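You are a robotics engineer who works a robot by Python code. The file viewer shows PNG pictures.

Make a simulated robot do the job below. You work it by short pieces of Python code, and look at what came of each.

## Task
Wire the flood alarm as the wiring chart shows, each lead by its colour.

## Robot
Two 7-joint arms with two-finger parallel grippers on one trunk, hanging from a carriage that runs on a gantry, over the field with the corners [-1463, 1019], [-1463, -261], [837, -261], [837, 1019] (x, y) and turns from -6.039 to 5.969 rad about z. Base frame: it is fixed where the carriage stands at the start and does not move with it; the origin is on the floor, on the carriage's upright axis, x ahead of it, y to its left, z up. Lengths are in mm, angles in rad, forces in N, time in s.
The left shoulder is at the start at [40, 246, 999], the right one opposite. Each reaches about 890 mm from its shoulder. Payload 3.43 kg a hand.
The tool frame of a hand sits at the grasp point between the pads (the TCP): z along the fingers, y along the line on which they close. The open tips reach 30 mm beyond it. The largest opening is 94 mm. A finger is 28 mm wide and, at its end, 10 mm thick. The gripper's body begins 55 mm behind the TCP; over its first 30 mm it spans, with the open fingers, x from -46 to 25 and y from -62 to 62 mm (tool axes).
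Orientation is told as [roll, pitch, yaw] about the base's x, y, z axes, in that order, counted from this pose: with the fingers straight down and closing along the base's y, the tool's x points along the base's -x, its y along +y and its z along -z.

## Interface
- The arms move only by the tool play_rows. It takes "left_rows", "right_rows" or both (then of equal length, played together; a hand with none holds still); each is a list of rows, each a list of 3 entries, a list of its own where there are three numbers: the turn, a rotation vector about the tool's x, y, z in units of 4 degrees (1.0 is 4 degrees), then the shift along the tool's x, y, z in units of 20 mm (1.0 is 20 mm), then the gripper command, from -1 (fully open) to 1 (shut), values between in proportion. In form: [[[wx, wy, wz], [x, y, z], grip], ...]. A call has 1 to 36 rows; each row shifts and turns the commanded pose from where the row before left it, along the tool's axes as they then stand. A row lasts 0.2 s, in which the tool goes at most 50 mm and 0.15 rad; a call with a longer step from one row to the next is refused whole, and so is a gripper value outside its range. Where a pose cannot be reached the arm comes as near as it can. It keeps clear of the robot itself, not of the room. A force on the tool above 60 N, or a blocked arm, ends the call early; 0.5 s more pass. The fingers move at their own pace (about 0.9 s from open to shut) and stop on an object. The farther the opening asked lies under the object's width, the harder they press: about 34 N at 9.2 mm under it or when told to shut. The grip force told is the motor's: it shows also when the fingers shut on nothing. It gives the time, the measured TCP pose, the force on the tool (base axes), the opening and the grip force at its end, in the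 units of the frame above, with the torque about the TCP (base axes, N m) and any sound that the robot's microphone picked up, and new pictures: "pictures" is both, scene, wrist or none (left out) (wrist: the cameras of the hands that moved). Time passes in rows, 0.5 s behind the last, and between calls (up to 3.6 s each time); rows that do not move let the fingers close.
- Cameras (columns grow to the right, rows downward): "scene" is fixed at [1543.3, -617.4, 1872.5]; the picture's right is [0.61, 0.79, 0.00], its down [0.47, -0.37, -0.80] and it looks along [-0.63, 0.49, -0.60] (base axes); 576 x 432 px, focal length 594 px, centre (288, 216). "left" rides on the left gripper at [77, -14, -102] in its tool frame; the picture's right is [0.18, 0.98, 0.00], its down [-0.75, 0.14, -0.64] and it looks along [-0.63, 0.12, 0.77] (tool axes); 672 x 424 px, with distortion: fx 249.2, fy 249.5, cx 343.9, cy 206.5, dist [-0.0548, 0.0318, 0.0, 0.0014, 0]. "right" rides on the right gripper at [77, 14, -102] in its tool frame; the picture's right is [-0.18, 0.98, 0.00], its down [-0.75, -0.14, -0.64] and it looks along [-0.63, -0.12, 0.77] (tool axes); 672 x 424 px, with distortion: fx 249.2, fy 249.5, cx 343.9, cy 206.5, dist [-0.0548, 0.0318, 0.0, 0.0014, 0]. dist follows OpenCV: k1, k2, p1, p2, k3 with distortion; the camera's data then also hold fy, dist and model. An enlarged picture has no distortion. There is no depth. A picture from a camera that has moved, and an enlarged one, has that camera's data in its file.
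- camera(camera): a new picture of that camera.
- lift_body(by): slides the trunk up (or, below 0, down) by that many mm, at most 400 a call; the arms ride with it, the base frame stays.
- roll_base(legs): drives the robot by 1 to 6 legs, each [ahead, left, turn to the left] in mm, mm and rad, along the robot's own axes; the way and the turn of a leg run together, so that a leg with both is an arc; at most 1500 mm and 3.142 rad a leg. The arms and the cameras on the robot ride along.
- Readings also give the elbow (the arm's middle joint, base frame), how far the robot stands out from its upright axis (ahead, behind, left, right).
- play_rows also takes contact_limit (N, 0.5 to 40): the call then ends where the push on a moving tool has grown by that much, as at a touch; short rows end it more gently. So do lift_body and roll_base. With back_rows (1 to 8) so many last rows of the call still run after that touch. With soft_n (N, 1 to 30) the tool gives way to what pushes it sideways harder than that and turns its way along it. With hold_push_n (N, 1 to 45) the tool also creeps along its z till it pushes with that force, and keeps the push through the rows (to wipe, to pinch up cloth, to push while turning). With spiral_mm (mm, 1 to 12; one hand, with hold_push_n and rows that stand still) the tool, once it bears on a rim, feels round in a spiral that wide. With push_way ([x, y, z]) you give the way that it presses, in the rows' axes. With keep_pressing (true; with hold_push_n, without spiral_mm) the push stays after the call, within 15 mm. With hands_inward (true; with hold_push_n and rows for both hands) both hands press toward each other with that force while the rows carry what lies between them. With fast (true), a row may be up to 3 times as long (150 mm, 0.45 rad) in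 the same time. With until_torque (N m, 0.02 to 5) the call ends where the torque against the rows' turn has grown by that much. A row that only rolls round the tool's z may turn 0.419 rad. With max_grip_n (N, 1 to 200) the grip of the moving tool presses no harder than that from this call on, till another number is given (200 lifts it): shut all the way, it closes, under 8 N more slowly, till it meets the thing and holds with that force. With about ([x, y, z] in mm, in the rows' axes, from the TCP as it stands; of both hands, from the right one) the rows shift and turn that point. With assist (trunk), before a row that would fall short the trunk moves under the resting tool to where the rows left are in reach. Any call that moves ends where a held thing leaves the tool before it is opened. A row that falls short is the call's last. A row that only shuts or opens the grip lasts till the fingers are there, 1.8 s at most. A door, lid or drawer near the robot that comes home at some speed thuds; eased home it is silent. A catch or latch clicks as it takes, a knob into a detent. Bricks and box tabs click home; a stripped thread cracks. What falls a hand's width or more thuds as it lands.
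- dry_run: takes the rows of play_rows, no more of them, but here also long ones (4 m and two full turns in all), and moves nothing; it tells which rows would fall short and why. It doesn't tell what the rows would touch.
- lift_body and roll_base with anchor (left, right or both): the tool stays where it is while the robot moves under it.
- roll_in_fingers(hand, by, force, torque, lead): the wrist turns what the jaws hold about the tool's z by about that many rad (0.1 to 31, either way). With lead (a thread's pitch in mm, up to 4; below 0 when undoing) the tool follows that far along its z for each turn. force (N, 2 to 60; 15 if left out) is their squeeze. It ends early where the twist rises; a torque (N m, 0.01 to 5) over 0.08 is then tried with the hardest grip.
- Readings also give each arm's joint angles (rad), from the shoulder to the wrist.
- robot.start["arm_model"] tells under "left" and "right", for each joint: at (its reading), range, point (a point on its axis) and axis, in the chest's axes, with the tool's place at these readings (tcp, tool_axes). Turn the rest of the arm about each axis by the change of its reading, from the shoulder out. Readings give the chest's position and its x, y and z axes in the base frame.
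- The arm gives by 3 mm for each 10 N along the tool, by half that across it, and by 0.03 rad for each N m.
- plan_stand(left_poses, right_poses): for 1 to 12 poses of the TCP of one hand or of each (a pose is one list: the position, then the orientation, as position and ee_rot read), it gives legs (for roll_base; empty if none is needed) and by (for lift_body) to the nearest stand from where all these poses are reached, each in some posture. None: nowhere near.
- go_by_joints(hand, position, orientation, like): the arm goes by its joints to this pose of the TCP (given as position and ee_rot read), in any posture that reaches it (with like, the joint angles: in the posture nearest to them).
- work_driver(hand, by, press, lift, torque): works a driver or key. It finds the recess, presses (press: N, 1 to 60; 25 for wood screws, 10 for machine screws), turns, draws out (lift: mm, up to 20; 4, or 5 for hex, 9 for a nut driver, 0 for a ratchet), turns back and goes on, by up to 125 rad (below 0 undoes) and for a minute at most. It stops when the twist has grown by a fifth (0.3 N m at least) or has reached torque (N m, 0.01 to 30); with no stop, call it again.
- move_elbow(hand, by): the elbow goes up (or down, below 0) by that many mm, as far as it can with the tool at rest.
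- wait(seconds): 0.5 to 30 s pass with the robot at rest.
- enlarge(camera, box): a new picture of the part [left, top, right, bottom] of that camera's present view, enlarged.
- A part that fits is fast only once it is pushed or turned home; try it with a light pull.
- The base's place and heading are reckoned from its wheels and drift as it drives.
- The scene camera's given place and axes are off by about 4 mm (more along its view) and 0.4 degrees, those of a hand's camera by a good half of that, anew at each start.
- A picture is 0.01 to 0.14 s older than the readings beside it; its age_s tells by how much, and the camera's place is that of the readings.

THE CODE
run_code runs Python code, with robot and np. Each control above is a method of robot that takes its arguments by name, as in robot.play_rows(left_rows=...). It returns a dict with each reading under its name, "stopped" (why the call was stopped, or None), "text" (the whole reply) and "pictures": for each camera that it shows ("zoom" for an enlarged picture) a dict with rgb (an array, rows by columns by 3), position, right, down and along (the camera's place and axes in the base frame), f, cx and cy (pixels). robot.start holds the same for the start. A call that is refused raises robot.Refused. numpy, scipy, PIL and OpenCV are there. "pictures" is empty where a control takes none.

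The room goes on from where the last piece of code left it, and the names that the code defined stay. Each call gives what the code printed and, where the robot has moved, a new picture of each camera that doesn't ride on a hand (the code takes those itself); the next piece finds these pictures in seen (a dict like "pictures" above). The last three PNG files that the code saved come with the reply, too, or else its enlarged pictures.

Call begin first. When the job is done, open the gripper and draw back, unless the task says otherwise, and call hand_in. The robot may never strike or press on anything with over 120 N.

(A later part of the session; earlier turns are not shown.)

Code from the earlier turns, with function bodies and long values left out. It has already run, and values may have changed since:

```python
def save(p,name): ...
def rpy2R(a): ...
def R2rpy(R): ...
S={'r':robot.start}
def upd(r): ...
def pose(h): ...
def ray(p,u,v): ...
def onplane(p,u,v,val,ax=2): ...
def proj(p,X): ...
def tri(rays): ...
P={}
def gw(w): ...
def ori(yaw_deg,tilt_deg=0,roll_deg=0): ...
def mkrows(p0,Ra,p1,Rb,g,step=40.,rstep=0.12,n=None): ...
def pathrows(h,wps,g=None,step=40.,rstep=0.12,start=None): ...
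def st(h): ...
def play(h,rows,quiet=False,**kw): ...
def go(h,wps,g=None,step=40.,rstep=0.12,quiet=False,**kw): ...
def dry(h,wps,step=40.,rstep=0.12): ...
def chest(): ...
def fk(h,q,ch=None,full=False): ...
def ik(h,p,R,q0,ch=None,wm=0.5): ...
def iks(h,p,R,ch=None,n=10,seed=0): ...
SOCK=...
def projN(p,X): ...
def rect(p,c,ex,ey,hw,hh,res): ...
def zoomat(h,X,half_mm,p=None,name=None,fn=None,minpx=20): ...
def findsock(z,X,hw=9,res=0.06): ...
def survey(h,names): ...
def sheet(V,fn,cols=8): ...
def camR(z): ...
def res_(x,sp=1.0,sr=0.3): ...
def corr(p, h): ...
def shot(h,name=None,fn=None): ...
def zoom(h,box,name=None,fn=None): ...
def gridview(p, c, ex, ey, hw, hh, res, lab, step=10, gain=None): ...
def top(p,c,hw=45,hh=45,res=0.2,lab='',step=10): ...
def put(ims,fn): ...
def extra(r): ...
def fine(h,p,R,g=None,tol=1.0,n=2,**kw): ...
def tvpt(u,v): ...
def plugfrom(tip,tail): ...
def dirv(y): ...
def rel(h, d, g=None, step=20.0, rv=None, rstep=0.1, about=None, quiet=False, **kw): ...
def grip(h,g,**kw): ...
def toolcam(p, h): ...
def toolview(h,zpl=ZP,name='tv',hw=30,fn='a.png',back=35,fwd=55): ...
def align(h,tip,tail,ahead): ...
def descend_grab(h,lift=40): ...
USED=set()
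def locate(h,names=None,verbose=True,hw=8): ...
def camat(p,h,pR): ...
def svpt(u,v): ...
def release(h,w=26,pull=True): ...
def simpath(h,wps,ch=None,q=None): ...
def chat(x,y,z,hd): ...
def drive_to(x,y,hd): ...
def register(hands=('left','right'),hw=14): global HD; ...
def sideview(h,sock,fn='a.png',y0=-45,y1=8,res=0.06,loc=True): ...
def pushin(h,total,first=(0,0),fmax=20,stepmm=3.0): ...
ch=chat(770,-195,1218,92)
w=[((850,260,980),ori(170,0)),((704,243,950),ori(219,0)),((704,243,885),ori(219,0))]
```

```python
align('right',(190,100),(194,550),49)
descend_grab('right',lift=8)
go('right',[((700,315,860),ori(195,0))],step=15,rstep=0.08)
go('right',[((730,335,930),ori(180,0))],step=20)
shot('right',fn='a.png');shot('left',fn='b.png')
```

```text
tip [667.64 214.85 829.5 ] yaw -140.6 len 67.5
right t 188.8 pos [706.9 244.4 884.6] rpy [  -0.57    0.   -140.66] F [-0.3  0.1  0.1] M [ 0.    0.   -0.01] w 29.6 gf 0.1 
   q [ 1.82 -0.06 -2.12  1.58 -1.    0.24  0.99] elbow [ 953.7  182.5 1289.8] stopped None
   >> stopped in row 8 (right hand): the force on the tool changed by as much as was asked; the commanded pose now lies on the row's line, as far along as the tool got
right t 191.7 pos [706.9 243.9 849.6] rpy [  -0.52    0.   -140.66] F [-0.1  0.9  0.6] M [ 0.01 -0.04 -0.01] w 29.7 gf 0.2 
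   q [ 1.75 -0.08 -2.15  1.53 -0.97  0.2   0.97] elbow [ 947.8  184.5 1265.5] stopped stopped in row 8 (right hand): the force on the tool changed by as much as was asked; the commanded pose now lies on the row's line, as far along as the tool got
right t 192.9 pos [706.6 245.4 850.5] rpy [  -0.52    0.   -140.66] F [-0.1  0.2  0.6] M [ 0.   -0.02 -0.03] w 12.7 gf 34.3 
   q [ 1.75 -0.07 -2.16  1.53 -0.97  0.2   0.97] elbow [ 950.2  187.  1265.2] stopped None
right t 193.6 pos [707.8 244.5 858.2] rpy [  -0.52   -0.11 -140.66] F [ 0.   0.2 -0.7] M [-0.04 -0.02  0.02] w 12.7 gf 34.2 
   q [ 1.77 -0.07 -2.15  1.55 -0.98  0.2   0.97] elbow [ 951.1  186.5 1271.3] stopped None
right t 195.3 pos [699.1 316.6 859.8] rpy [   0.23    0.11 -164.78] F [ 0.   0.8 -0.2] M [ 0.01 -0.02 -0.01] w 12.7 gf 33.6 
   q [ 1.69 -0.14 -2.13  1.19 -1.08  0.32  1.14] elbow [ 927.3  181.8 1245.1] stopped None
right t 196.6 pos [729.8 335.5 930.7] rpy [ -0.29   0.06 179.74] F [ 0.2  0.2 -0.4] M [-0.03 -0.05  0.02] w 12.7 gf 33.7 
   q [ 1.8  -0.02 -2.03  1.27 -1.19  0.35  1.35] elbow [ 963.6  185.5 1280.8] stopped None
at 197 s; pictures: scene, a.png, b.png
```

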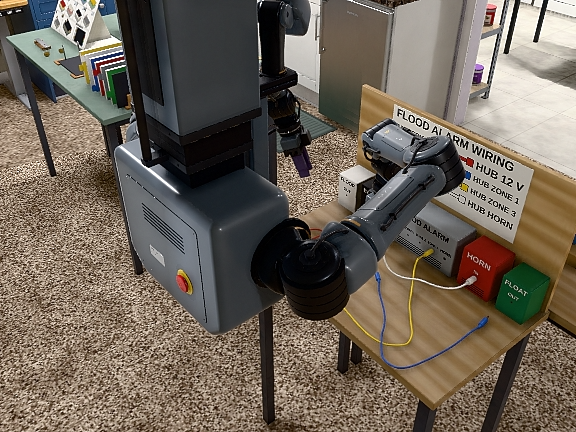

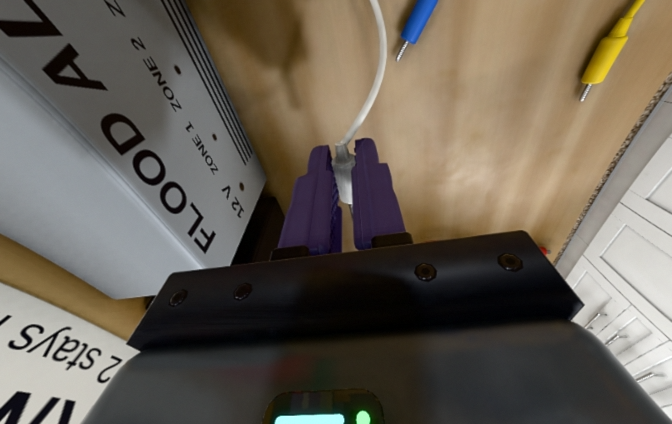

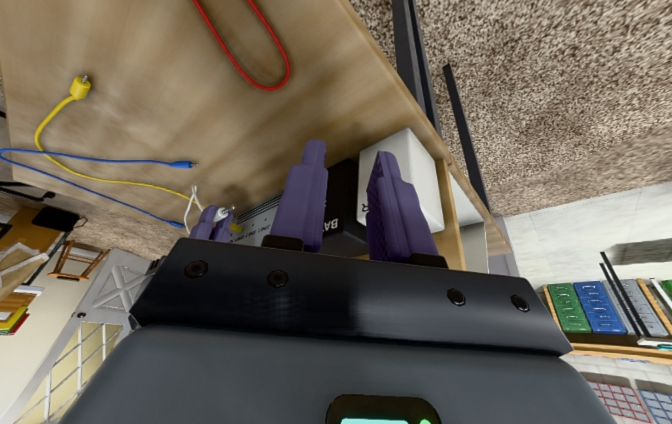

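```python
sH=SOCK['HH']
w=[((800,335,950),ori(145,0)),((865,345,945),ori(105,0)),((sH[0],352,925),ori(90,0)),((sH[0],355,894),ori(90,0))]
dry('right',w);go('right',w,step=20,rstep=0.1)
pl=sH+[0,-15,0]-175*dirv(24)+[0,0,55]
w=[(pl+[-20,-10,30],ori(24,30)),(pl,ori(24,30))]
dry('left',w);go('left',w,g=gw(66))
sideview('right','HH',y0=-55);shot('left',fn='b.png');shot('right',fn='c.png')
```

```text
right 16 every row is in reach
right t 200.9 pos [877.5 353.  893.1] rpy [ 0.06  0.11 90.13] F [-0.7  0.2  0.6] M [-0.02  0.    0.02] w 12.7 gf 34.3 
   q [ 1.71  0.35 -1.99  1.44 -1.22  0.17  2.7 ] elbow [1088.2  185.2 1252.4] stopped None
left 8 every row is in reach
left t 203.7 pos [714.4 337.3 931.9] rpy [  0.11 -29.91  24.35] F [-0.5  0.4 -1.1] M [-0.02 -0.01  0.01] w 66.1 gf 0.1 
   q [ 1.74  0.52 -2.    1.74 -0.69  0.06  1.64] elbow [ 363.6  139.9 1259.9] stopped None
locate right ['12V', 'Z1', 'FLOAT'] corr [-0.69  0.19 -1.02 -0.05 -0.06 -0.05] rms 0.014 -> pos [876.61 353.09 892.08] rpy [-0.01  0.16 90.07]
locate left ['12V', 'Z2', 'HH'] corr [ 2.45 -1.86 -0.01 -0.08 -0.09 -0.05] rms 0.022 -> pos [716.85 335.44 931.89] rpy [ -0.01 -29.96  24.37]
mid-plane x at the face minus socket x: 0.15  zero row 233.33333333333334
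at 204 s; pictures: scene, a.png, b.png, c.png
```

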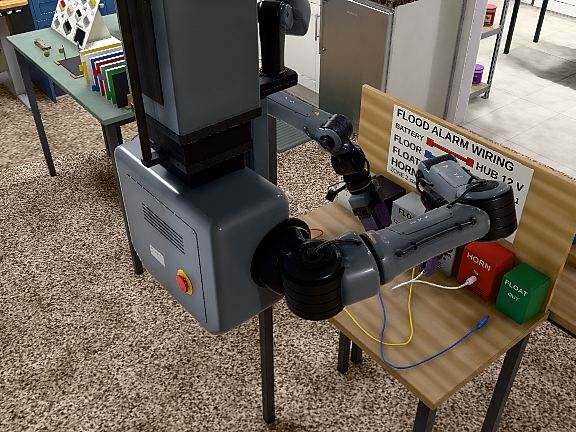

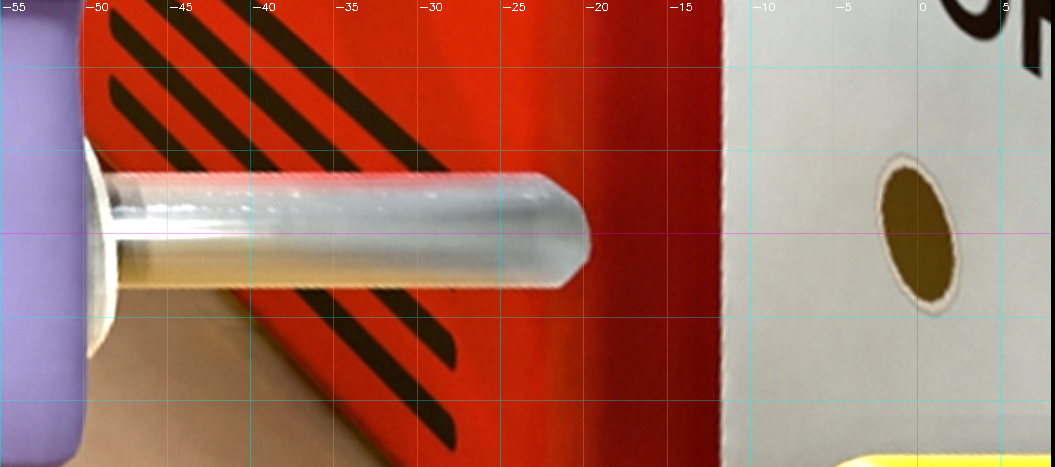

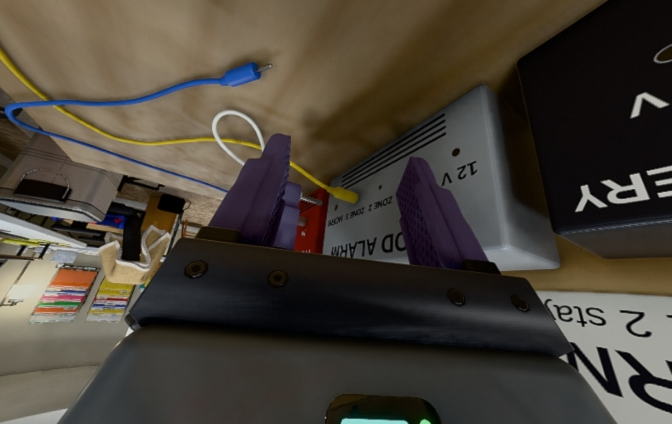

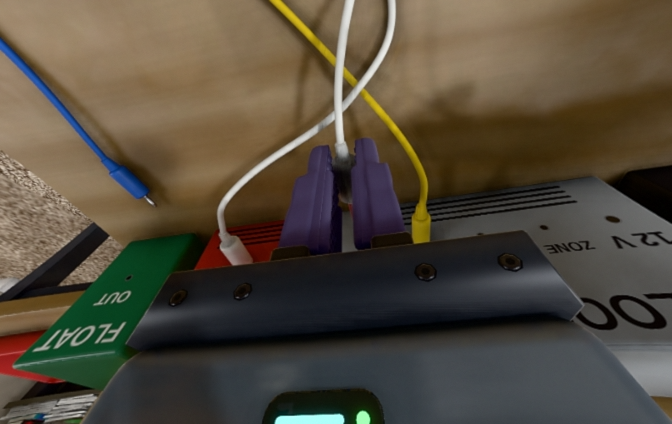

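```python
rel('right',(-0.1,16,0),step=5)
sideview('right','HH',y0=-40)
```

```text
right t 204.9 pos [878.1 369.4 892.8] rpy [ 0.06  0.11 90.13] F [ 0.  -0.5  0.7] M [0.01 0.   0.  ] w 12.7 gf 33.6 
   q [ 1.7   0.32 -2.    1.35 -1.22  0.2   2.65] elbow [1080.4  187.8 1250.4] stopped None
locate right ['12V', 'Z1', 'Z2', 'FLOAT'] corr [-0.02  0.35  0.13  0.01 -0.07 -0.09] rms 0.014 -> pos [878.08 369.75 892.93] rpy [-0.01  0.1  90.04]
locate left ['12V', 'Z2', 'HH'] corr [ 3.02 -0.92  0.01 -0.04 -0.04  0.03] rms 0.03 -> pos [717.82 335.38 931.41] rpy [  0.   -30.04  24.29]
mid-plane x at the face minus socket x: 1.67  zero row 233.33333333333334
at 205 s; pictures: scene, a.png
```

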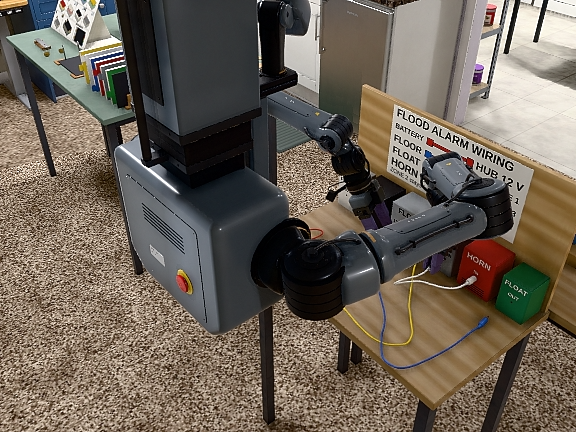

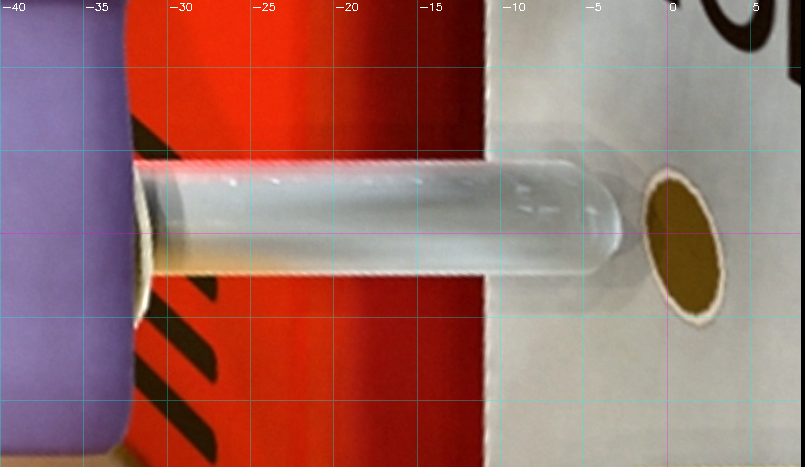

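```python
rel('right',(-1.6,0.5,-0.9),step=5)
sideview('right','HH',y0=-40)
```

```text
right t 205.4 pos [875.3 370.9 892.5] rpy [ 0.06  0.11 90.13] F [-0.1  0.5 -0.5] M [-0.01  0.03  0.01] w 12.7 gf 34.1 
   q [ 1.7   0.32 -2.    1.34 -1.22  0.2   2.65] elbow [1078.9  190.9 1246.5] stopped None
locate right ['12V', 'Z1', 'Z2', 'FLOAT'] corr [ 0.84 -0.05 -0.61 -0.02 -0.07 -0.06] rms 0.014 -> pos [876.14 370.85 891.89] rpy [-0.01  0.14 90.07]
locate left ['12V', 'Z2', 'HH'] corr [ 3.04 -1.1   0.3  -0.03 -0.09 -0.01] rms 0.022 -> pos [717.64 335.2  931.7 ] rpy [ -0.01 -29.98  24.37]
mid-plane x at the face minus socket x: -0.29  zero row 233.33333333333334
at 205 s; pictures: scene, a.png
```

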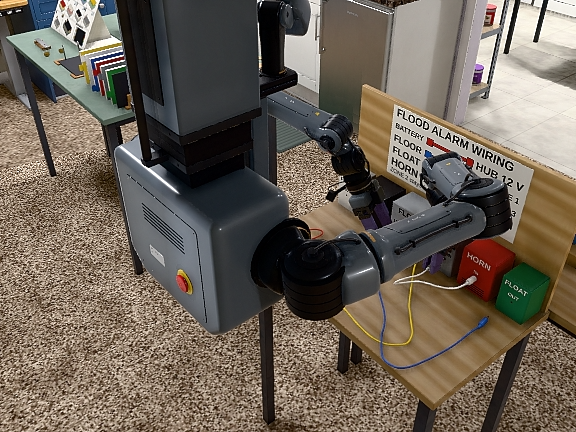

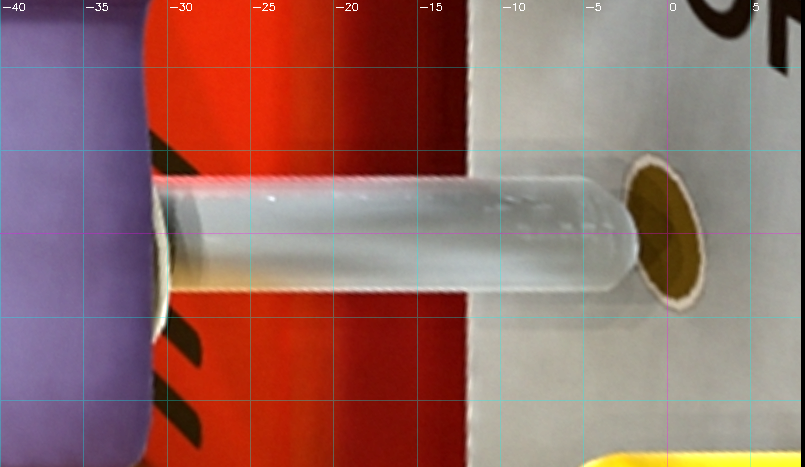

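```python
pushin('right',9,fmax=9)
if S['r']['right_contact_force'][1]>-7:
    print(pushin('right',39,fmax=22))
zoomat('left',SOCK['HH']+[0,-15,0],22,fn='a.png')
```

```text
cmd 3.0 pos [875.2 372.4 892.4] F [ 0.5 -0.2 -0.5] w 12.7
  cmd 6.0 pos [875.9 375.  893.3] F [ 0.1  1.  -0.2] w 12.7
  cmd 9.0 pos [875.3 379.2 893.4] F [ 3.1 -1.7 -0.9] w 12.7
right t 208.7 pos [875.3 379.2 893.4] rpy [-0.11  0.11 90.01] F [ 3.1 -1.7 -0.9] M [ 0.   -0.04 -0.12] w 12.7 gf 34.1 
   q [ 1.69  0.3  -2.    1.3  -1.22  0.22  2.63] elbow [1072.1  190.  1249.6] stopped None
  cmd 3.0 pos [876.  382.3 892.9] F [ 1.7 -0.3  0.1] w 12.7
  cmd 6.0 pos [874.  381.9 891.9] F [ 3.3 -2.   0.9] w 12.7
  cmd 9.0 pos [876.7 385.6 892.1] F [ 2.5 -4.1  2. ] w 12.7
  cmd 12.0 pos [876.9 387.6 893.1] F [ 2.8 -2.4 -1.4] w 12.7
  cmd 15.0 pos [876.5 391.9 892.6] F [ 3.5 -3.4  1.9] w 12.7
  cmd 18.0 pos [876.4 393.  892.5] F [ 3.2 -7.9  3.4] w 12.7
  cmd 21.0 pos [875.6 396.7 891.9] F [ 4.7 -9.   5.6] w 12.7
  cmd 24.0 pos [875.9 399.3 892.1] F [ 4.1 -9.8  2.5] w 12.7
  cmd 27.0 pos [876.1 402.5 892.7] F [ 3.  -8.3  3.5] w 12.7
   >> heard: snap
  cmd 30.0 pos [876.1 404.1 893.7] F [  1.7 -13.1   4.5] w 12.7
  cmd 33.0 pos [876.1 404.2 893.8] F [  4.2 -17.8   6. ] w 12.7
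right t 220.3 pos [876.1 404.2 893.8] rpy [-0.06  0.74 90.18] F [  4.2 -17.8   6. ] M [-0.16 -0.05 -0.11] w 12.7 gf 33.8 
   q [ 1.68  0.22 -2.04  1.12 -1.21  0.29  2.53] elbow [1046.6  192.7 1246. ] stopped None
True
at 220 s; pictures: scene, a.png
```

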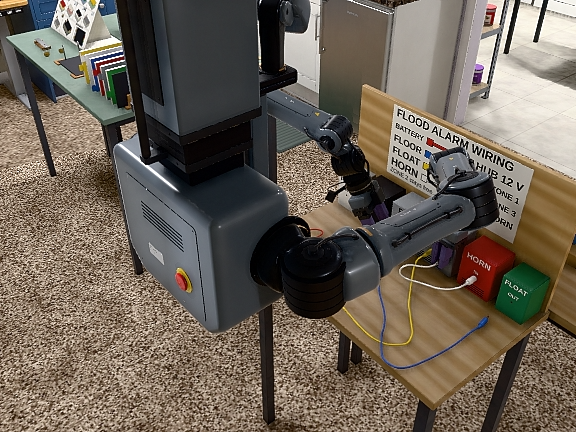

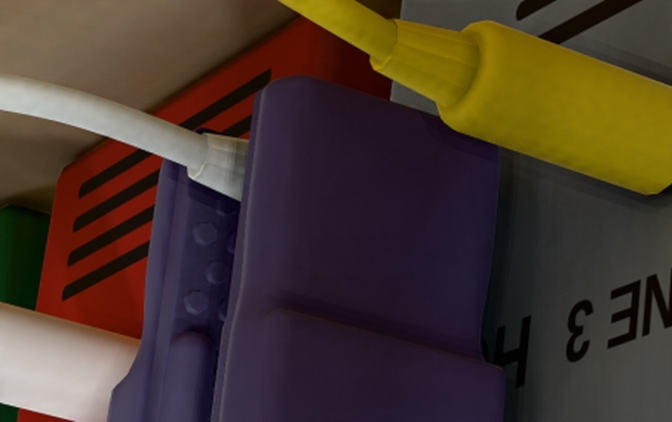

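```python
release('right',w=26)
rel('right',(0,-3,50),step=12)
USED.add('HH')
zoomat('left',SOCK['HH']+[0,-15,0],22,fn='c.png')
go('left',[((560,330,960),ori(24,30))],quiet=True)
w=[((860,370,990),ori(100,0)),((787,277,975),ori(138,0)),((787,277,888),ori(138,0))]
dry('right',w);go('right',w,g=gw(30))
toolview('right',fn='a.png');shot('right',fn='b.png')
```

```text
y 404.2 F [1.7, -12.1, 4.0]
   y 404.1 F [1.2, -8.2, 1.8]
   y 404.0 F [0.5, -2.8, -0.5]
   y 404.0 F [1.5, -2.2, 2.4]
   y 403.9 F [1.5, 1.9, 0.6]
right t 223.4 pos [876.1 403.9 893.3] rpy [ 0.06  0.17 89.9 ] F [ 2.4 -0.9  1.2] M [-0.01 -0.07 -0.04] w 12.7 gf 34.1 
   q [ 1.67  0.23 -2.03  1.15 -1.21  0.27  2.55] elbow [1050.5  192.9 1247. ] stopped None
right t 224.2 pos [875.8 404.8 891.4] rpy [ 0.06  0.17 89.9 ] F [0.9 0.1 0.7] M [ 0.   -0.01  0.02] w 25.8 gf 0.1 
   q [ 1.67  0.23 -2.03  1.14 -1.21  0.27  2.54] elbow [1050.7  190.3 1247.7] stopped None
right t 225.7 pos [874.3 401.2 941.5] rpy [ 0.06  0.23 89.9 ] F [-0.1 -0.3 -0.3] M [-0.04 -0.01  0.  ] w 25.8 gf 0.0 
   q [ 1.75  0.26 -1.99  1.2  -1.29  0.29  2.55] elbow [1058.8  188.  1273.8] stopped None
right 11 every row is in reach
right t 229.7 pos [789.5 274.6 888.7] rpy [ -0.29   0.11 137.97] F [-0.6  0.2  0.1] M [0.03 0.01 0.01] w 30.1 gf 0.1 
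   q [ 1.8   0.18 -2.09  1.65 -1.08  0.18  2.24] elbow [1032.7  192.  1281.7] stopped None
at 230 s; pictures: scene, c.png, a.png, b.png
```

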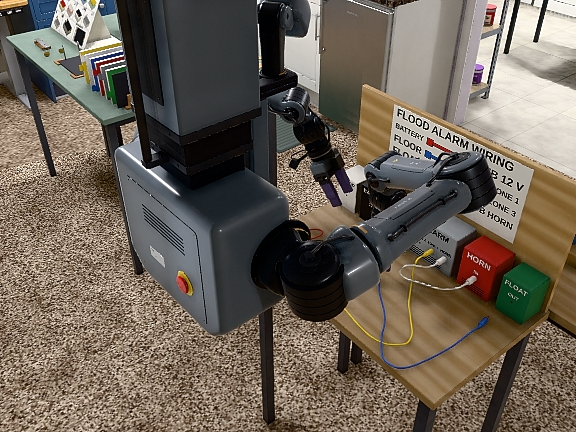

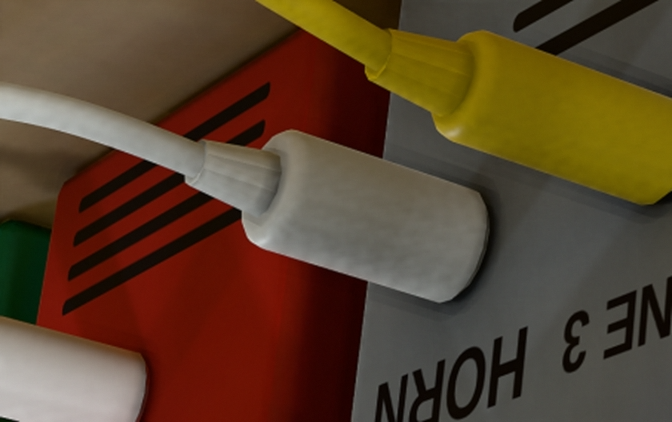

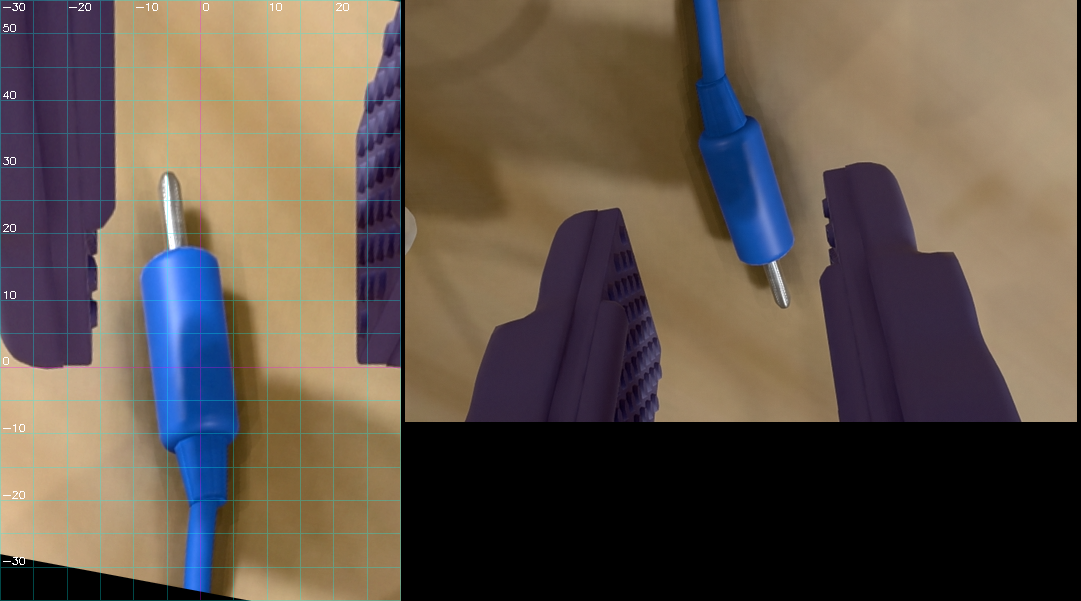

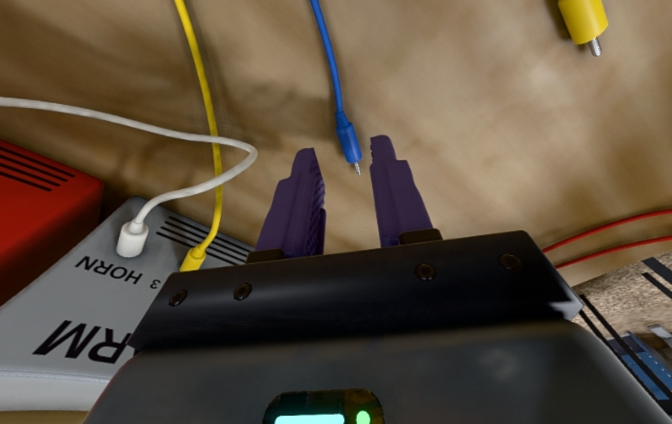

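```python
align('right',(169,172),(207,502),32)
descend_grab('right',lift=45)
sH=SOCK['Z1']
w=[((760,330,905),ori(110,0)),((sH[0],360,897),ori(90,0)),((sH[0],372,894),ori(90,0))]
dry('right',w);go('right',w,step=20,rstep=0.1)
pl=sH+[0,-12,0]-175*dirv(25)+[0,0,25]
w=[(pl,ori(25,40))]
dry('left',w);go('left',w,g=gw(66))
sideview('right','Z1',y0=-40);shot('right',fn='b.png')
```

```text
tip [764.7 290.7 829. ] yaw 144.5 len 49.8
right t 230.4 pos [790.4 273.7 889.3] rpy [  0.29   0.17 144.33] F [ 0.  -0.5  0.9] M [0.02 0.   0.  ] w 30.1 gf 0.0 
   q [ 1.81  0.18 -2.1   1.67 -1.07  0.2   2.13] elbow [1034.3  188.4 1282.5] stopped None
   >> stopped in row 8 (right hand): the force on the tool changed by as much as was asked; the commanded pose now lies on the row's line, as far along as the tool got
right t 233.6 pos [790.5 274.4 850.5] rpy [  0.34   0.06 144.84] F [ 1.  -0.9  0.1] M [0.02 0.   0.  ] w 30.1 gf 0.1 
   q [ 1.73  0.16 -2.13  1.61 -1.03  0.14  2.1 ] elbow [1031.7  192.6 1255.9] stopped stopped in row 8 (right hand): the force on the tool changed by as much as was asked; the commanded pose now lies on the row's line, as far along as the tool got
right t 234.8 pos [790.6 274.4 850.4] rpy [  0.34   0.06 144.84] F [-0.4 -0.5 -1.4] M [ 0.    0.03 -0.01] w 10.3 gf 33.8 
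   q [ 1.73  0.16 -2.13  1.61 -1.03  0.14  2.09] elbow [1031.7  192.6 1255.9] stopped None
right t 236.1 pos [790.3 275.  896.6] rpy [  0.34   0.06 144.84] F [-0.1  0.6  0.3] M [-0.02  0.   -0.02] w 10.3 gf 34.1 
   q [ 1.81  0.19 -2.07  1.67 -1.1   0.2   2.11] elbow [1037.   189.8 1285.5] stopped None
right 10 every row is in reach
right t 238.9 pos [751.4 369.9 893.4] rpy [ 0.4  -0.23 89.78] F [-0.2 -0.4 -0.6] M [ 0.01 -0.03 -0.01] w 10.3 gf 33.4 
   q [ 1.67 -0.01 -1.99  1.08 -1.23  0.27  2.73] elbow [ 964.4  191.8 1238.8] stopped None
left 2 every row is in reach
left t 240.3 pos [589.  338.3 894.9] rpy [ -0.23 -39.59  25.04] F [ 0.7  0.5 -0.6] M [ 0.01 -0.02 -0.01] w 66.1 gf 0.1 
   q [ 1.65  0.88 -2.06  1.78 -0.47  0.16  1.32] elbow [ 268.9   62.2 1221.7] stopped None
locate right ['BAT', '12V'] corr [-0.01 -0.15 -0.68 -0.03 -0.17  0.1 ] rms 0.01 -> pos [751.89 370.25 892.62] rpy [ 0.23 -0.2  89.88]
locate left ['12V', 'Z1', 'Z2'] corr [ 2.72 -2.37  0.42 -0.01 -0.14 -0.  ] rms 0.038 -> pos [591.72 335.93 895.32] rpy [ -0.32 -39.71  25.09]
mid-plane x at the face minus socket x: 1.77  zero row 233.33333333333334
at 242 s; pictures: scene, a.png, b.png
```

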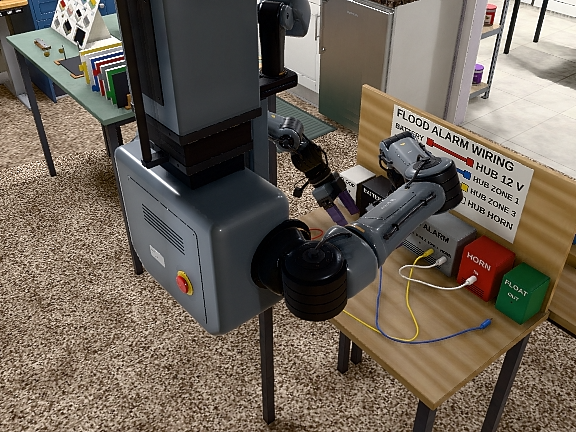

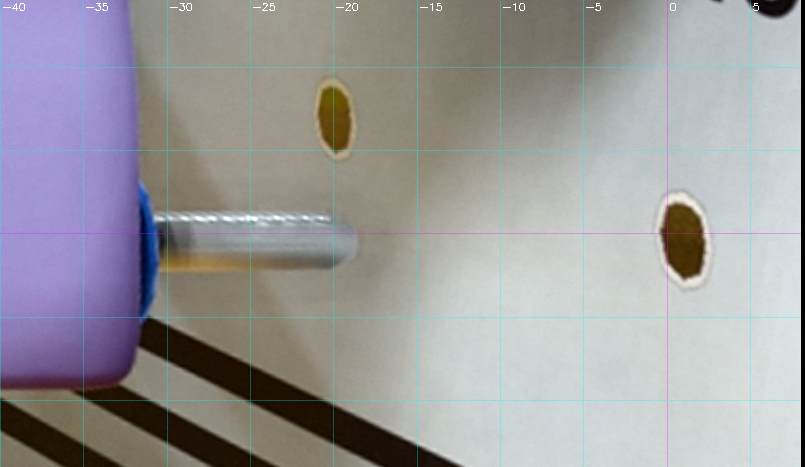

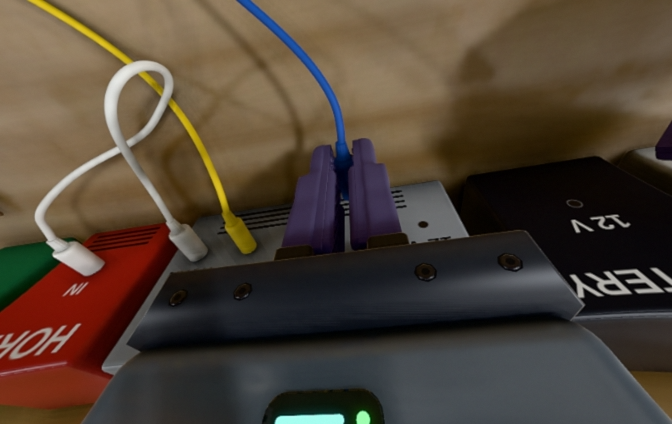

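```python
rel('right',(-1.8,15,0.4),step=5)
sideview('right','Z1',y0=-30)
```

```text
right t 243.3 pos [747.3 384.9 893.9] rpy [ 0.4  -0.17 89.78] F [ 0.5 -0.8  0.3] M [ 0.    0.   -0.02] w 10.3 gf 33.7 
   q [ 1.66 -0.06 -2.01  0.97 -1.24  0.32  2.68] elbow [ 951.   188.4 1236.3] stopped None
locate right ['BAT', '12V'] corr [ 0.72 -0.12 -0.88 -0.02 -0.19  0.1 ] rms 0.011 -> pos [748.02 384.78 893.02] rpy [ 0.21 -0.15 89.88]
locate left ['12V', 'Z1'] corr [ 2.29 -1.76  0.41 -0.   -0.14  0.01] rms 0.058 -> pos [591.99 335.84 895.41] rpy [ -0.43 -39.72  25.1 ]
mid-plane x at the face minus socket x: -2.12  zero row 233.33333333333334
at 243 s; pictures: scene, a.png
```

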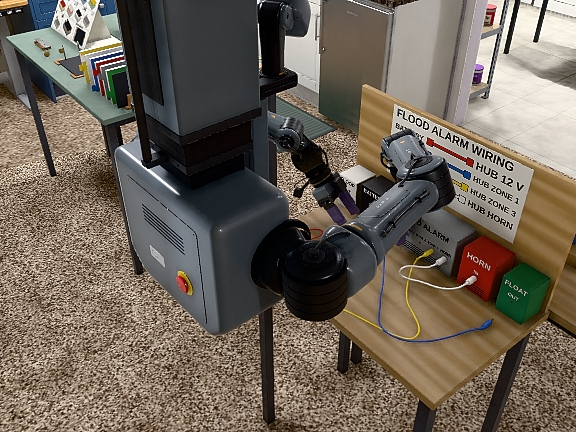

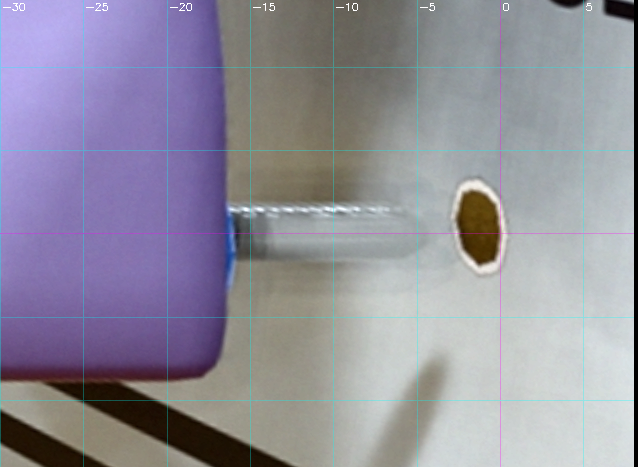

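```python
rel('right',(1.8,2.5,-0.1),step=5)
sideview('right','Z1',y0=-30)
```

```text
right t 243.8 pos [750.8 388.7 893.4] rpy [ 0.4  -0.17 89.78] F [-0.4 -0.1 -0.7] M [-0.01 -0.01  0.01] w 10.3 gf 34.4 
   q [ 1.66 -0.06 -2.02  0.95 -1.23  0.32  2.67] elbow [ 951.2  190.6 1233.5] stopped None
locate right ['BAT', '12V'] corr [-0.01 -0.66 -1.38 -0.04 -0.17  0.09] rms 0.008 -> pos [750.79 388.04 892.02] rpy [ 0.23 -0.13 89.87]
locate left ['12V', 'Z1'] corr [ 2.12 -1.74  0.43 -0.   -0.1  -0.03] rms 0.048 -> pos [591.72 335.76 895.43] rpy [ -0.4  -39.68  25.04]
mid-plane x at the face minus socket x: 0.64  zero row 233.33333333333334
at 244 s; pictures: scene, a.png
```

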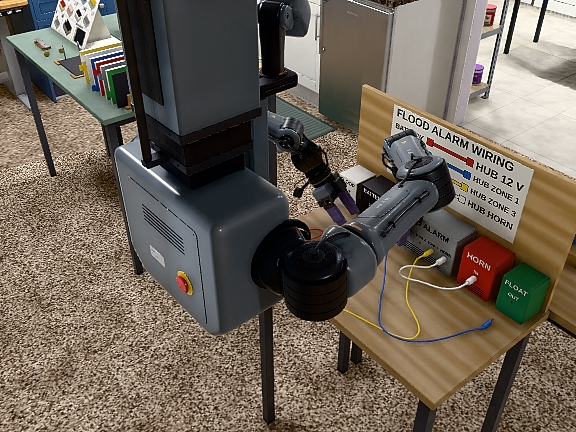

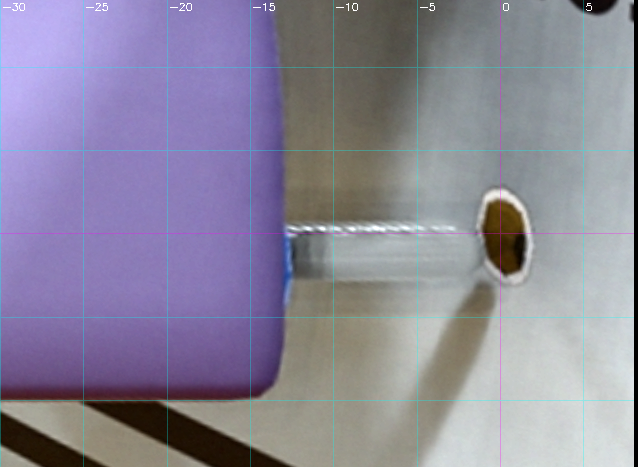

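```python
rel('right',(-0.5,0,0.8),quiet=True)
pushin('right',6,fmax=7)
sideview('right','Z1',y0=-30)
```

```text
cmd 3.0 pos [750.4 390.4 892.7] F [-0.1  0.5  0.2] w 10.3
  cmd 6.0 pos [750.8 392.8 893.6] F [-0.2 -3.6  1.9] w 10.3
right t 246.4 pos [750.8 392.8 893.6] rpy [ 0.11  0.   89.78] F [-0.2 -3.6  1.9] M [-0.02  0.01 -0.05] w 10.3 gf 34.4 
   q [ 1.65 -0.08 -2.03  0.91 -1.24  0.35  2.64] elbow [ 939.3  187.5 1236.4] stopped None
locate right ['BAT', '12V'] corr [-0.43  0.35 -0.61 -0.01 -0.06 -0.05] rms 0.006 -> pos [750.37 393.15 892.99] rpy [ 0.05  0.01 89.73]
locate left ['12V'] corr [ 1.49 -1.96  0.67  0.01 -0.08 -0.25] rms 0.012 -> pos [591.19 335.34 895.47] rpy [ -0.38 -39.67  24.92]
mid-plane x at the face minus socket x: 0.35  zero row 233.33333333333334
at 246 s; pictures: scene, a.png
```

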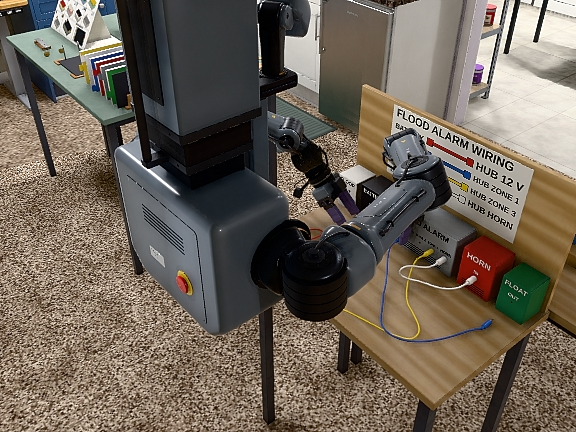

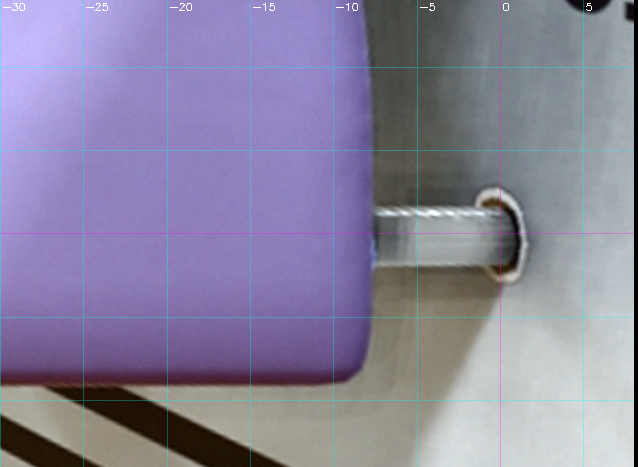

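```python
ok=pushin('right',24,fmax=22);print(ok)
if ok:
    release('right',w=26);rel('right',(0,-3,50),step=12);USED.add('Z1')
zoomat('left',SOCK['Z1']+[0,-15,0],22,fn='a.png')
```

```text
cmd 3.0 pos [750.3 393.6 894.5] F [ 0.5 -5.   2.4] w 10.3
  cmd 6.0 pos [750.  398.  893.5] F [ 2.3 -6.2  2.3] w 10.3
  cmd 9.0 pos [750.2 398.9 893.9] F [ 1.8 -8.8  2.9] w 10.3
   >> heard: snap
  cmd 12.0 pos [750.8 402.8 894.2] F [ 0.9 -9.4  2.7] w 10.3
  cmd 15.0 pos [750.4 403.5 894.2] F [ 1.3 -8.6  0.2] w 10.3
  cmd 18.0 pos [750.3 403.6 894.4] F [  2.3 -13.6   5.2] w 10.3
   >> stopped in row 4 (right hand): the force on the tool changed by as much as was asked; the commanded pose now lies on the row's line, as far along as the tool got
  cmd 21.0 pos [750.2 403.9 894.2] F [ 0.6 -6.3 -1.2] w 10.3
   >> stopped in row 4 (right hand): the force on the tool changed by as much as was asked; the commanded pose now lies on the row's line, as far along as the tool got
  cmd 24.0 pos [750.2 403.6 893.9] F [ 1.9 -5.5  0.1] w 10.3
right t 255.9 pos [750.2 403.6 893.9] rpy [-0.23  0.34 89.67] F [ 1.9 -5.5  0.1] M [-0.12 -0.05 -0.05] w 10.3 gf 33.3 
   q [ 1.64 -0.14 -2.06  0.79 -1.26  0.4   2.58] elbow [ 927.8  186.4 1224.9] stopped stopped in row 4 (right hand): the force on the tool changed by as much as was asked; the commanded pose now lies on the row's line, as far along as the tool got
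True
   y 403.6 F [0.7, -1.0, -2.0]
   y 403.6 F [1.8, -0.3, -2.9]
   y 403.5 F [0.8, 3.9, -3.9]
right t 257.4 pos [750.3 403.5 893.8] rpy [-0.06  0.   89.67] F [ 1.7  2.9 -3.8] M [-0.03 -0.02 -0.02] w 10.3 gf 33.5 
   q [ 1.64 -0.13 -2.05  0.81 -1.25  0.38  2.59] elbow [ 930.   184.5 1227.6] stopped None
right t 258.6 pos [750.2 403.5 893.8] rpy [-0.06  0.   89.78] F [-0.9  0.4 -1. ] M [ 0.   -0.01 -0.01] w 26.4 gf 0.0 
   q [ 1.64 -0.13 -2.05  0.81 -1.25  0.38  2.59] elbow [ 930.   184.5 1227.6] stopped None
right t 260.1 pos [749.3 402.8 944.1] rpy [-0.06  0.   89.67] F [ 0.6 -0.4 -0.1] M [-0.03  0.01  0.  ] w 26.4 gf 0.0 
   q [ 1.72 -0.1  -1.99  0.86 -1.33  0.4   2.59] elbow [ 936.6  183.1 1257. ] stopped None
at 260 s; pictures: scene, a.png
```

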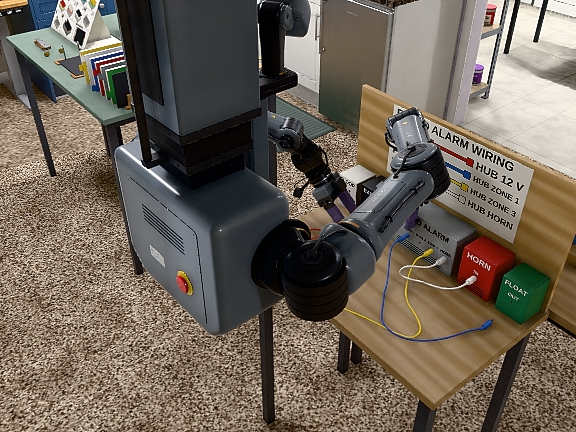

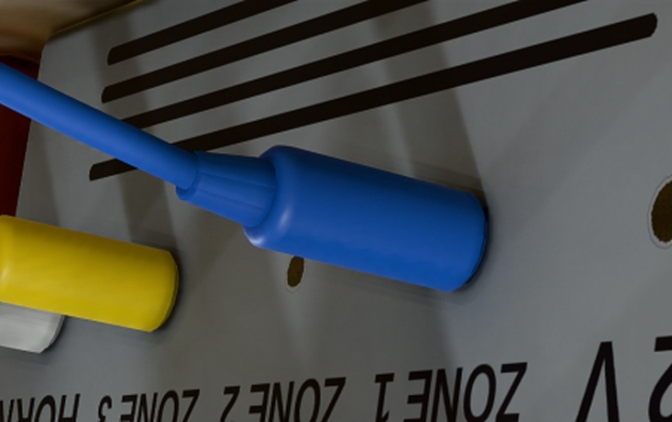

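```python
go('right',[((800,350,1000),ori(100,0)),((960,310,1010),ori(140,20))],quiet=True)
go('left',[((540,280,980),ori(0,10))],quiet=True)
for ch in (chest(),chat(770,-245,1218,90)):
    simpath('left',[((520,200,950),ori(-60,0)),((520,140,885),ori(-106,0)),((520,140,850),ori(-106,0)),((600,260,930),ori(0,0)),((708,365,894),ori(90,0)),((708,406,894),ori(90,0))],ch)
    simpath('right',[((868,338,960),ori(156,22))],ch)
```

```text
left [520. 200. 950.] q [ 2.02  0.81 -2.15  2.15 -1.2   0.12  0.2 ] err 0.0 margin 0.26
left [520. 140. 885.] q [ 1.8   0.88 -2.11  2.29 -1.2  -0.12 -0.55] err 0.0 margin 0.23
left [520. 140. 850.] q [ 1.67  0.88 -2.08  2.23 -1.18 -0.21 -0.6 ] err 0.0 margin 0.26
left [600. 260. 930.] q [ 1.92  0.5  -2.12  1.89 -1.13  0.18  1.3 ] err 0.0 margin 0.3
left [708. 365. 894.] q [ 1.68  0.09 -1.99  1.2  -1.22  0.25  2.66] err 0.0 margin 0.24
left [708. 406. 894.] q [ 1.65 -0.02 -2.03  0.91 -1.24  0.34  2.5 ] err 0.0 margin 0.22
right [868. 338. 960.] q [ 1.71  0.69 -1.81  1.79 -1.02  0.08  1.58] err 0.0 margin 0.4
left [520. 200. 950.] q [ 2.01  0.78 -2.16  1.99 -1.2   0.17  0.11] err 0.0 margin 0.26
left [520. 140. 885.] q [ 1.81  0.88 -2.1   2.15 -1.2  -0.06 -0.63] err 0.0 margin 0.27
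left [520. 140. 850.] q [ 1.68  0.88 -2.06  2.09 -1.18 -0.14 -0.68] err 0.0 margin 0.28
left [600. 260. 930.] q [ 1.9   0.49 -2.13  1.72 -1.14  0.23  1.2 ] err 0.0 margin 0.3
left [708. 365. 894.] q [ 1.65  0.02 -2.04  0.91 -1.24  0.35  2.5 ] err 0.0 margin 0.22
left [708. 406. 894.] q [ 1.63 -0.19 -2.38  0.55 -1.12  0.71  2.45] err 0.1 margin 0.19
right [868. 338. 960.] q [ 1.71  0.54 -1.82  1.53 -1.01  0.18  1.46] err 0.0 margin 0.41
at 264 s; pictures: scene
```

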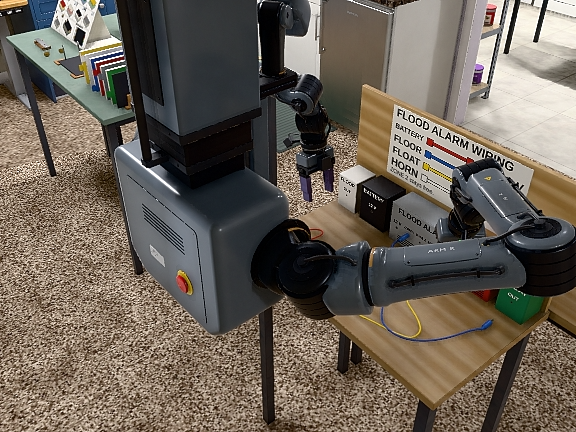

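```python
w=[((520,200,950),ori(-60,0)),((521,138.6,930),ori(-104.6,0)),((521,138.6,885),ori(-104.6,0))]
dry('left',w);go('left',w,g=gw(30))
toolview('left',fn='a.png');shot('left',fn='b.png')
```

```text
left 18 every row is in reach
left t 268.3 pos [520.4 140.8 884.2] rpy [   0.11   -0.17 -104.68] F [-0.1  0.2 -0.5] M [0.02 0.   0.02] w 29.5 gf 0.2 
   q [ 1.86  0.85 -2.19  2.28 -1.14 -0.11 -0.52] elbow [ 274.1   63.6 1273.3] stopped None
at 268 s; pictures: scene, a.png, b.png
```

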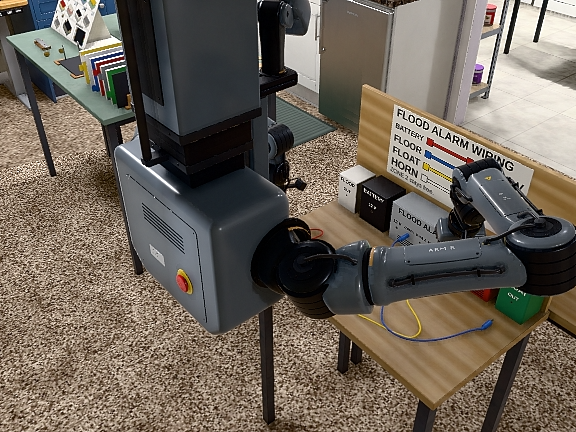

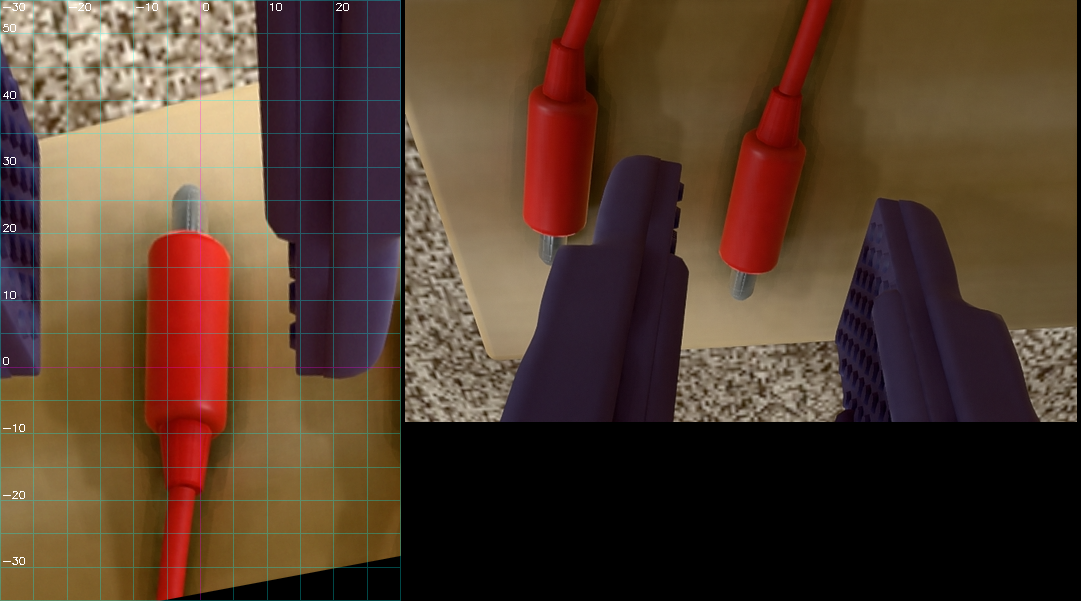

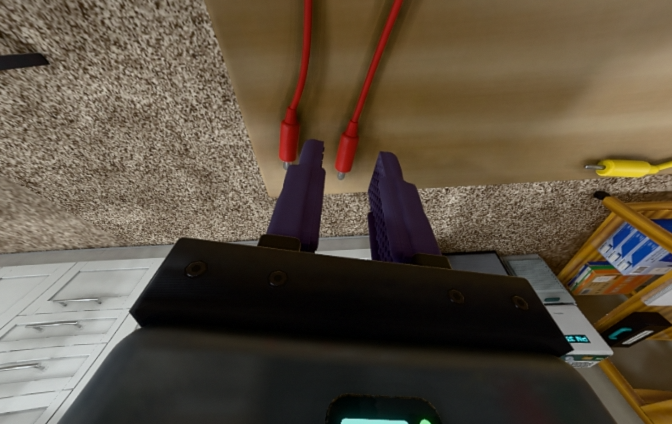

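```python
align('left',(189+7,185),(185+7,490),28.5)
descend_grab('left',lift=30)
w=[((600,150,900),ori(-70,0)),((680,210,915),ori(-35,0)),((720,300,925),ori(0,0))]
dry('left',w);go('left',w,step=20,rstep=0.1)
shot('left',fn='a.png');shot('right',fn='b.png')
```

```text
tip [514.07 114.29 829.  ] yaw -105.4 len 45.8
left t 268.9 pos [522.1 142.4 885.1] rpy [  -0.29    0.23 -105.6 ] F [ 0.2 -0.1  1.2] M [ 0.01 -0.02 -0.02] w 29.5 gf 0.0 
   q [ 1.86  0.84 -2.19  2.28 -1.15 -0.11 -0.52] elbow [ 274.9   67.  1272.1] stopped None
   >> stopped in row 9 (left hand): the force on the tool changed by as much as was asked; the commanded pose now lies on the row's line, as far along as the tool got
left t 272.0 pos [523.3 138.9 849.8] rpy [  -0.17    0.11 -105.48] F [ 0.5 -0.6  0. ] M [-0.01  0.   -0.01] w 29.5 gf 0.2 
   q [ 1.73  0.84 -2.15  2.23 -1.13 -0.2  -0.56] elbow [ 277.    71.4 1238.9] stopped stopped in row 9 (left hand): the force on the tool changed by as much as was asked; the commanded pose now lies on the row's line, as far along as the tool got
left t 273.2 pos [523.8 140.2 850.7] rpy [  -0.17    0.23 -105.48] F [0.6 0.2 0.4] M [ 0.   -0.03  0.  ] w 11.0 gf 33.9 
   q [ 1.73  0.84 -2.15  2.23 -1.13 -0.19 -0.56] elbow [ 278.9   72.8 1242.7] stopped None
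left t 274.2 pos [523.3 139.6 879.4] rpy [  -0.17    0.23 -105.48] F [-0.6 -0.6 -0.2] M [ 0.02  0.02 -0.01] w 11.0 gf 34.5 
   q [ 1.79  0.86 -2.12  2.27 -1.19 -0.13 -0.53] elbow [ 273.    68.9 1256.8] stopped None
left 18 every row is in reach
left t 278.9 pos [719.7 300.9 925.6] rpy [-0.06  0.    0.29] F [-0.7 -0.1 -0.1] M [-0.02  0.    0.  ] w 11.0 gf 34.4 
   q [ 1.74  0.18 -1.92  1.52 -1.26  0.19  1.3 ] elbow [ 478.4  169.1 1268.5] stopped None
at 279 s; pictures: scene, a.png, b.png
```

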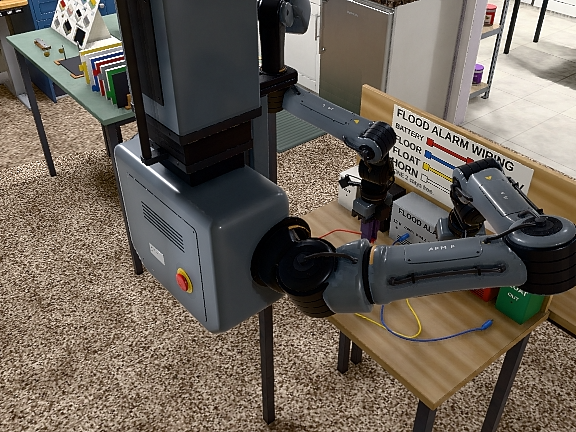

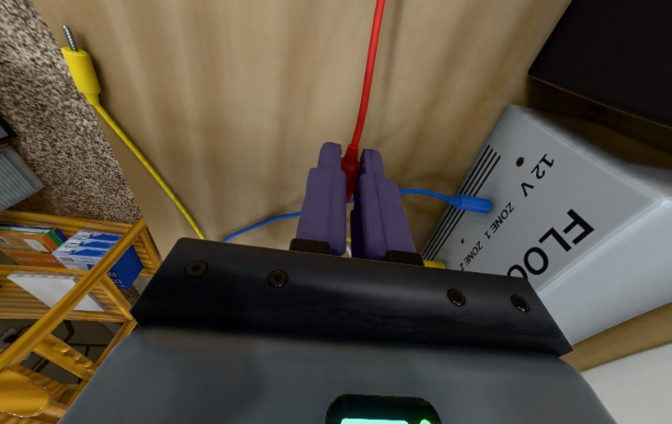

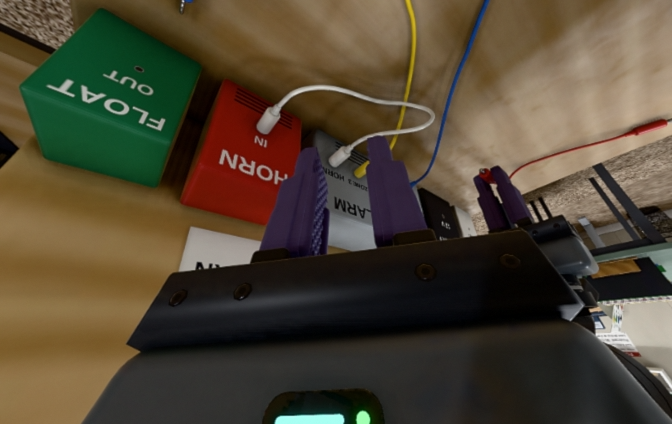

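```python
sH=SOCK['12V']
w=[((722,350,925),ori(35,0)),((sH[0]+1,372,915),ori(90,0)),((sH[0]+1,376,894),ori(90,0))]
dry('left',w);go('left',w,step=15,rstep=0.1)
pr=sH+[0,-12,0]-170*dirv(152)+[0,0,78]
w=[(pr+[20,-5,25],ori(152,26)),(pr,ori(152,26))]
dry('right',w);go('right',w,g=gw(66))
sideview('left','12V',y0=-40);shot('right',fn='b.png');shot('left',fn='c.png')
```

```text
left 15 every row is in reach
left t 287.6 pos [709.2 377.4 894.6] rpy [ 0.23  0.   89.61] F [-0.5  0.5  0.5] M [ 0.   -0.01 -0.03] w 11.0 gf 34.0 
   q [ 1.67  0.05 -1.97  1.1  -1.26  0.26  2.59] elbow [ 519.8  176.  1234.9] stopped None
right 4 every row is in reach
right t 289.0 pos [857.5 327.  952. ] rpy [  0.   -25.78 151.95] F [0.3 1.1 0.8] M [0.   0.   0.01] w 66.4 gf 0.1 
   q [ 1.85  0.68 -2.03  1.88 -0.79  0.05  1.74] elbow [1192.8  136.6 1277.8] stopped None
locate left ['FLOOR', 'BAT', 'Z2'] corr [-0.22 -0.22 -0.98 -0.03 -0.04  0.02] rms 0.003 -> pos [710.78 376.78 894.02] rpy [ 0.19  0.03 89.51]
locate right ['FLOOR', '12V', 'Z2'] corr [-1.36  0.55  0.41  0.06 -0.07 -0.14] rms 0.013 -> pos [856.14 327.55 952.41] rpy [ -0.1  -25.75 151.85]
mid-plane x at the face minus socket x: 1.76  zero row 233.33333333333334
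at 294 s; pictures: scene, a.png, b.png, c.png
```

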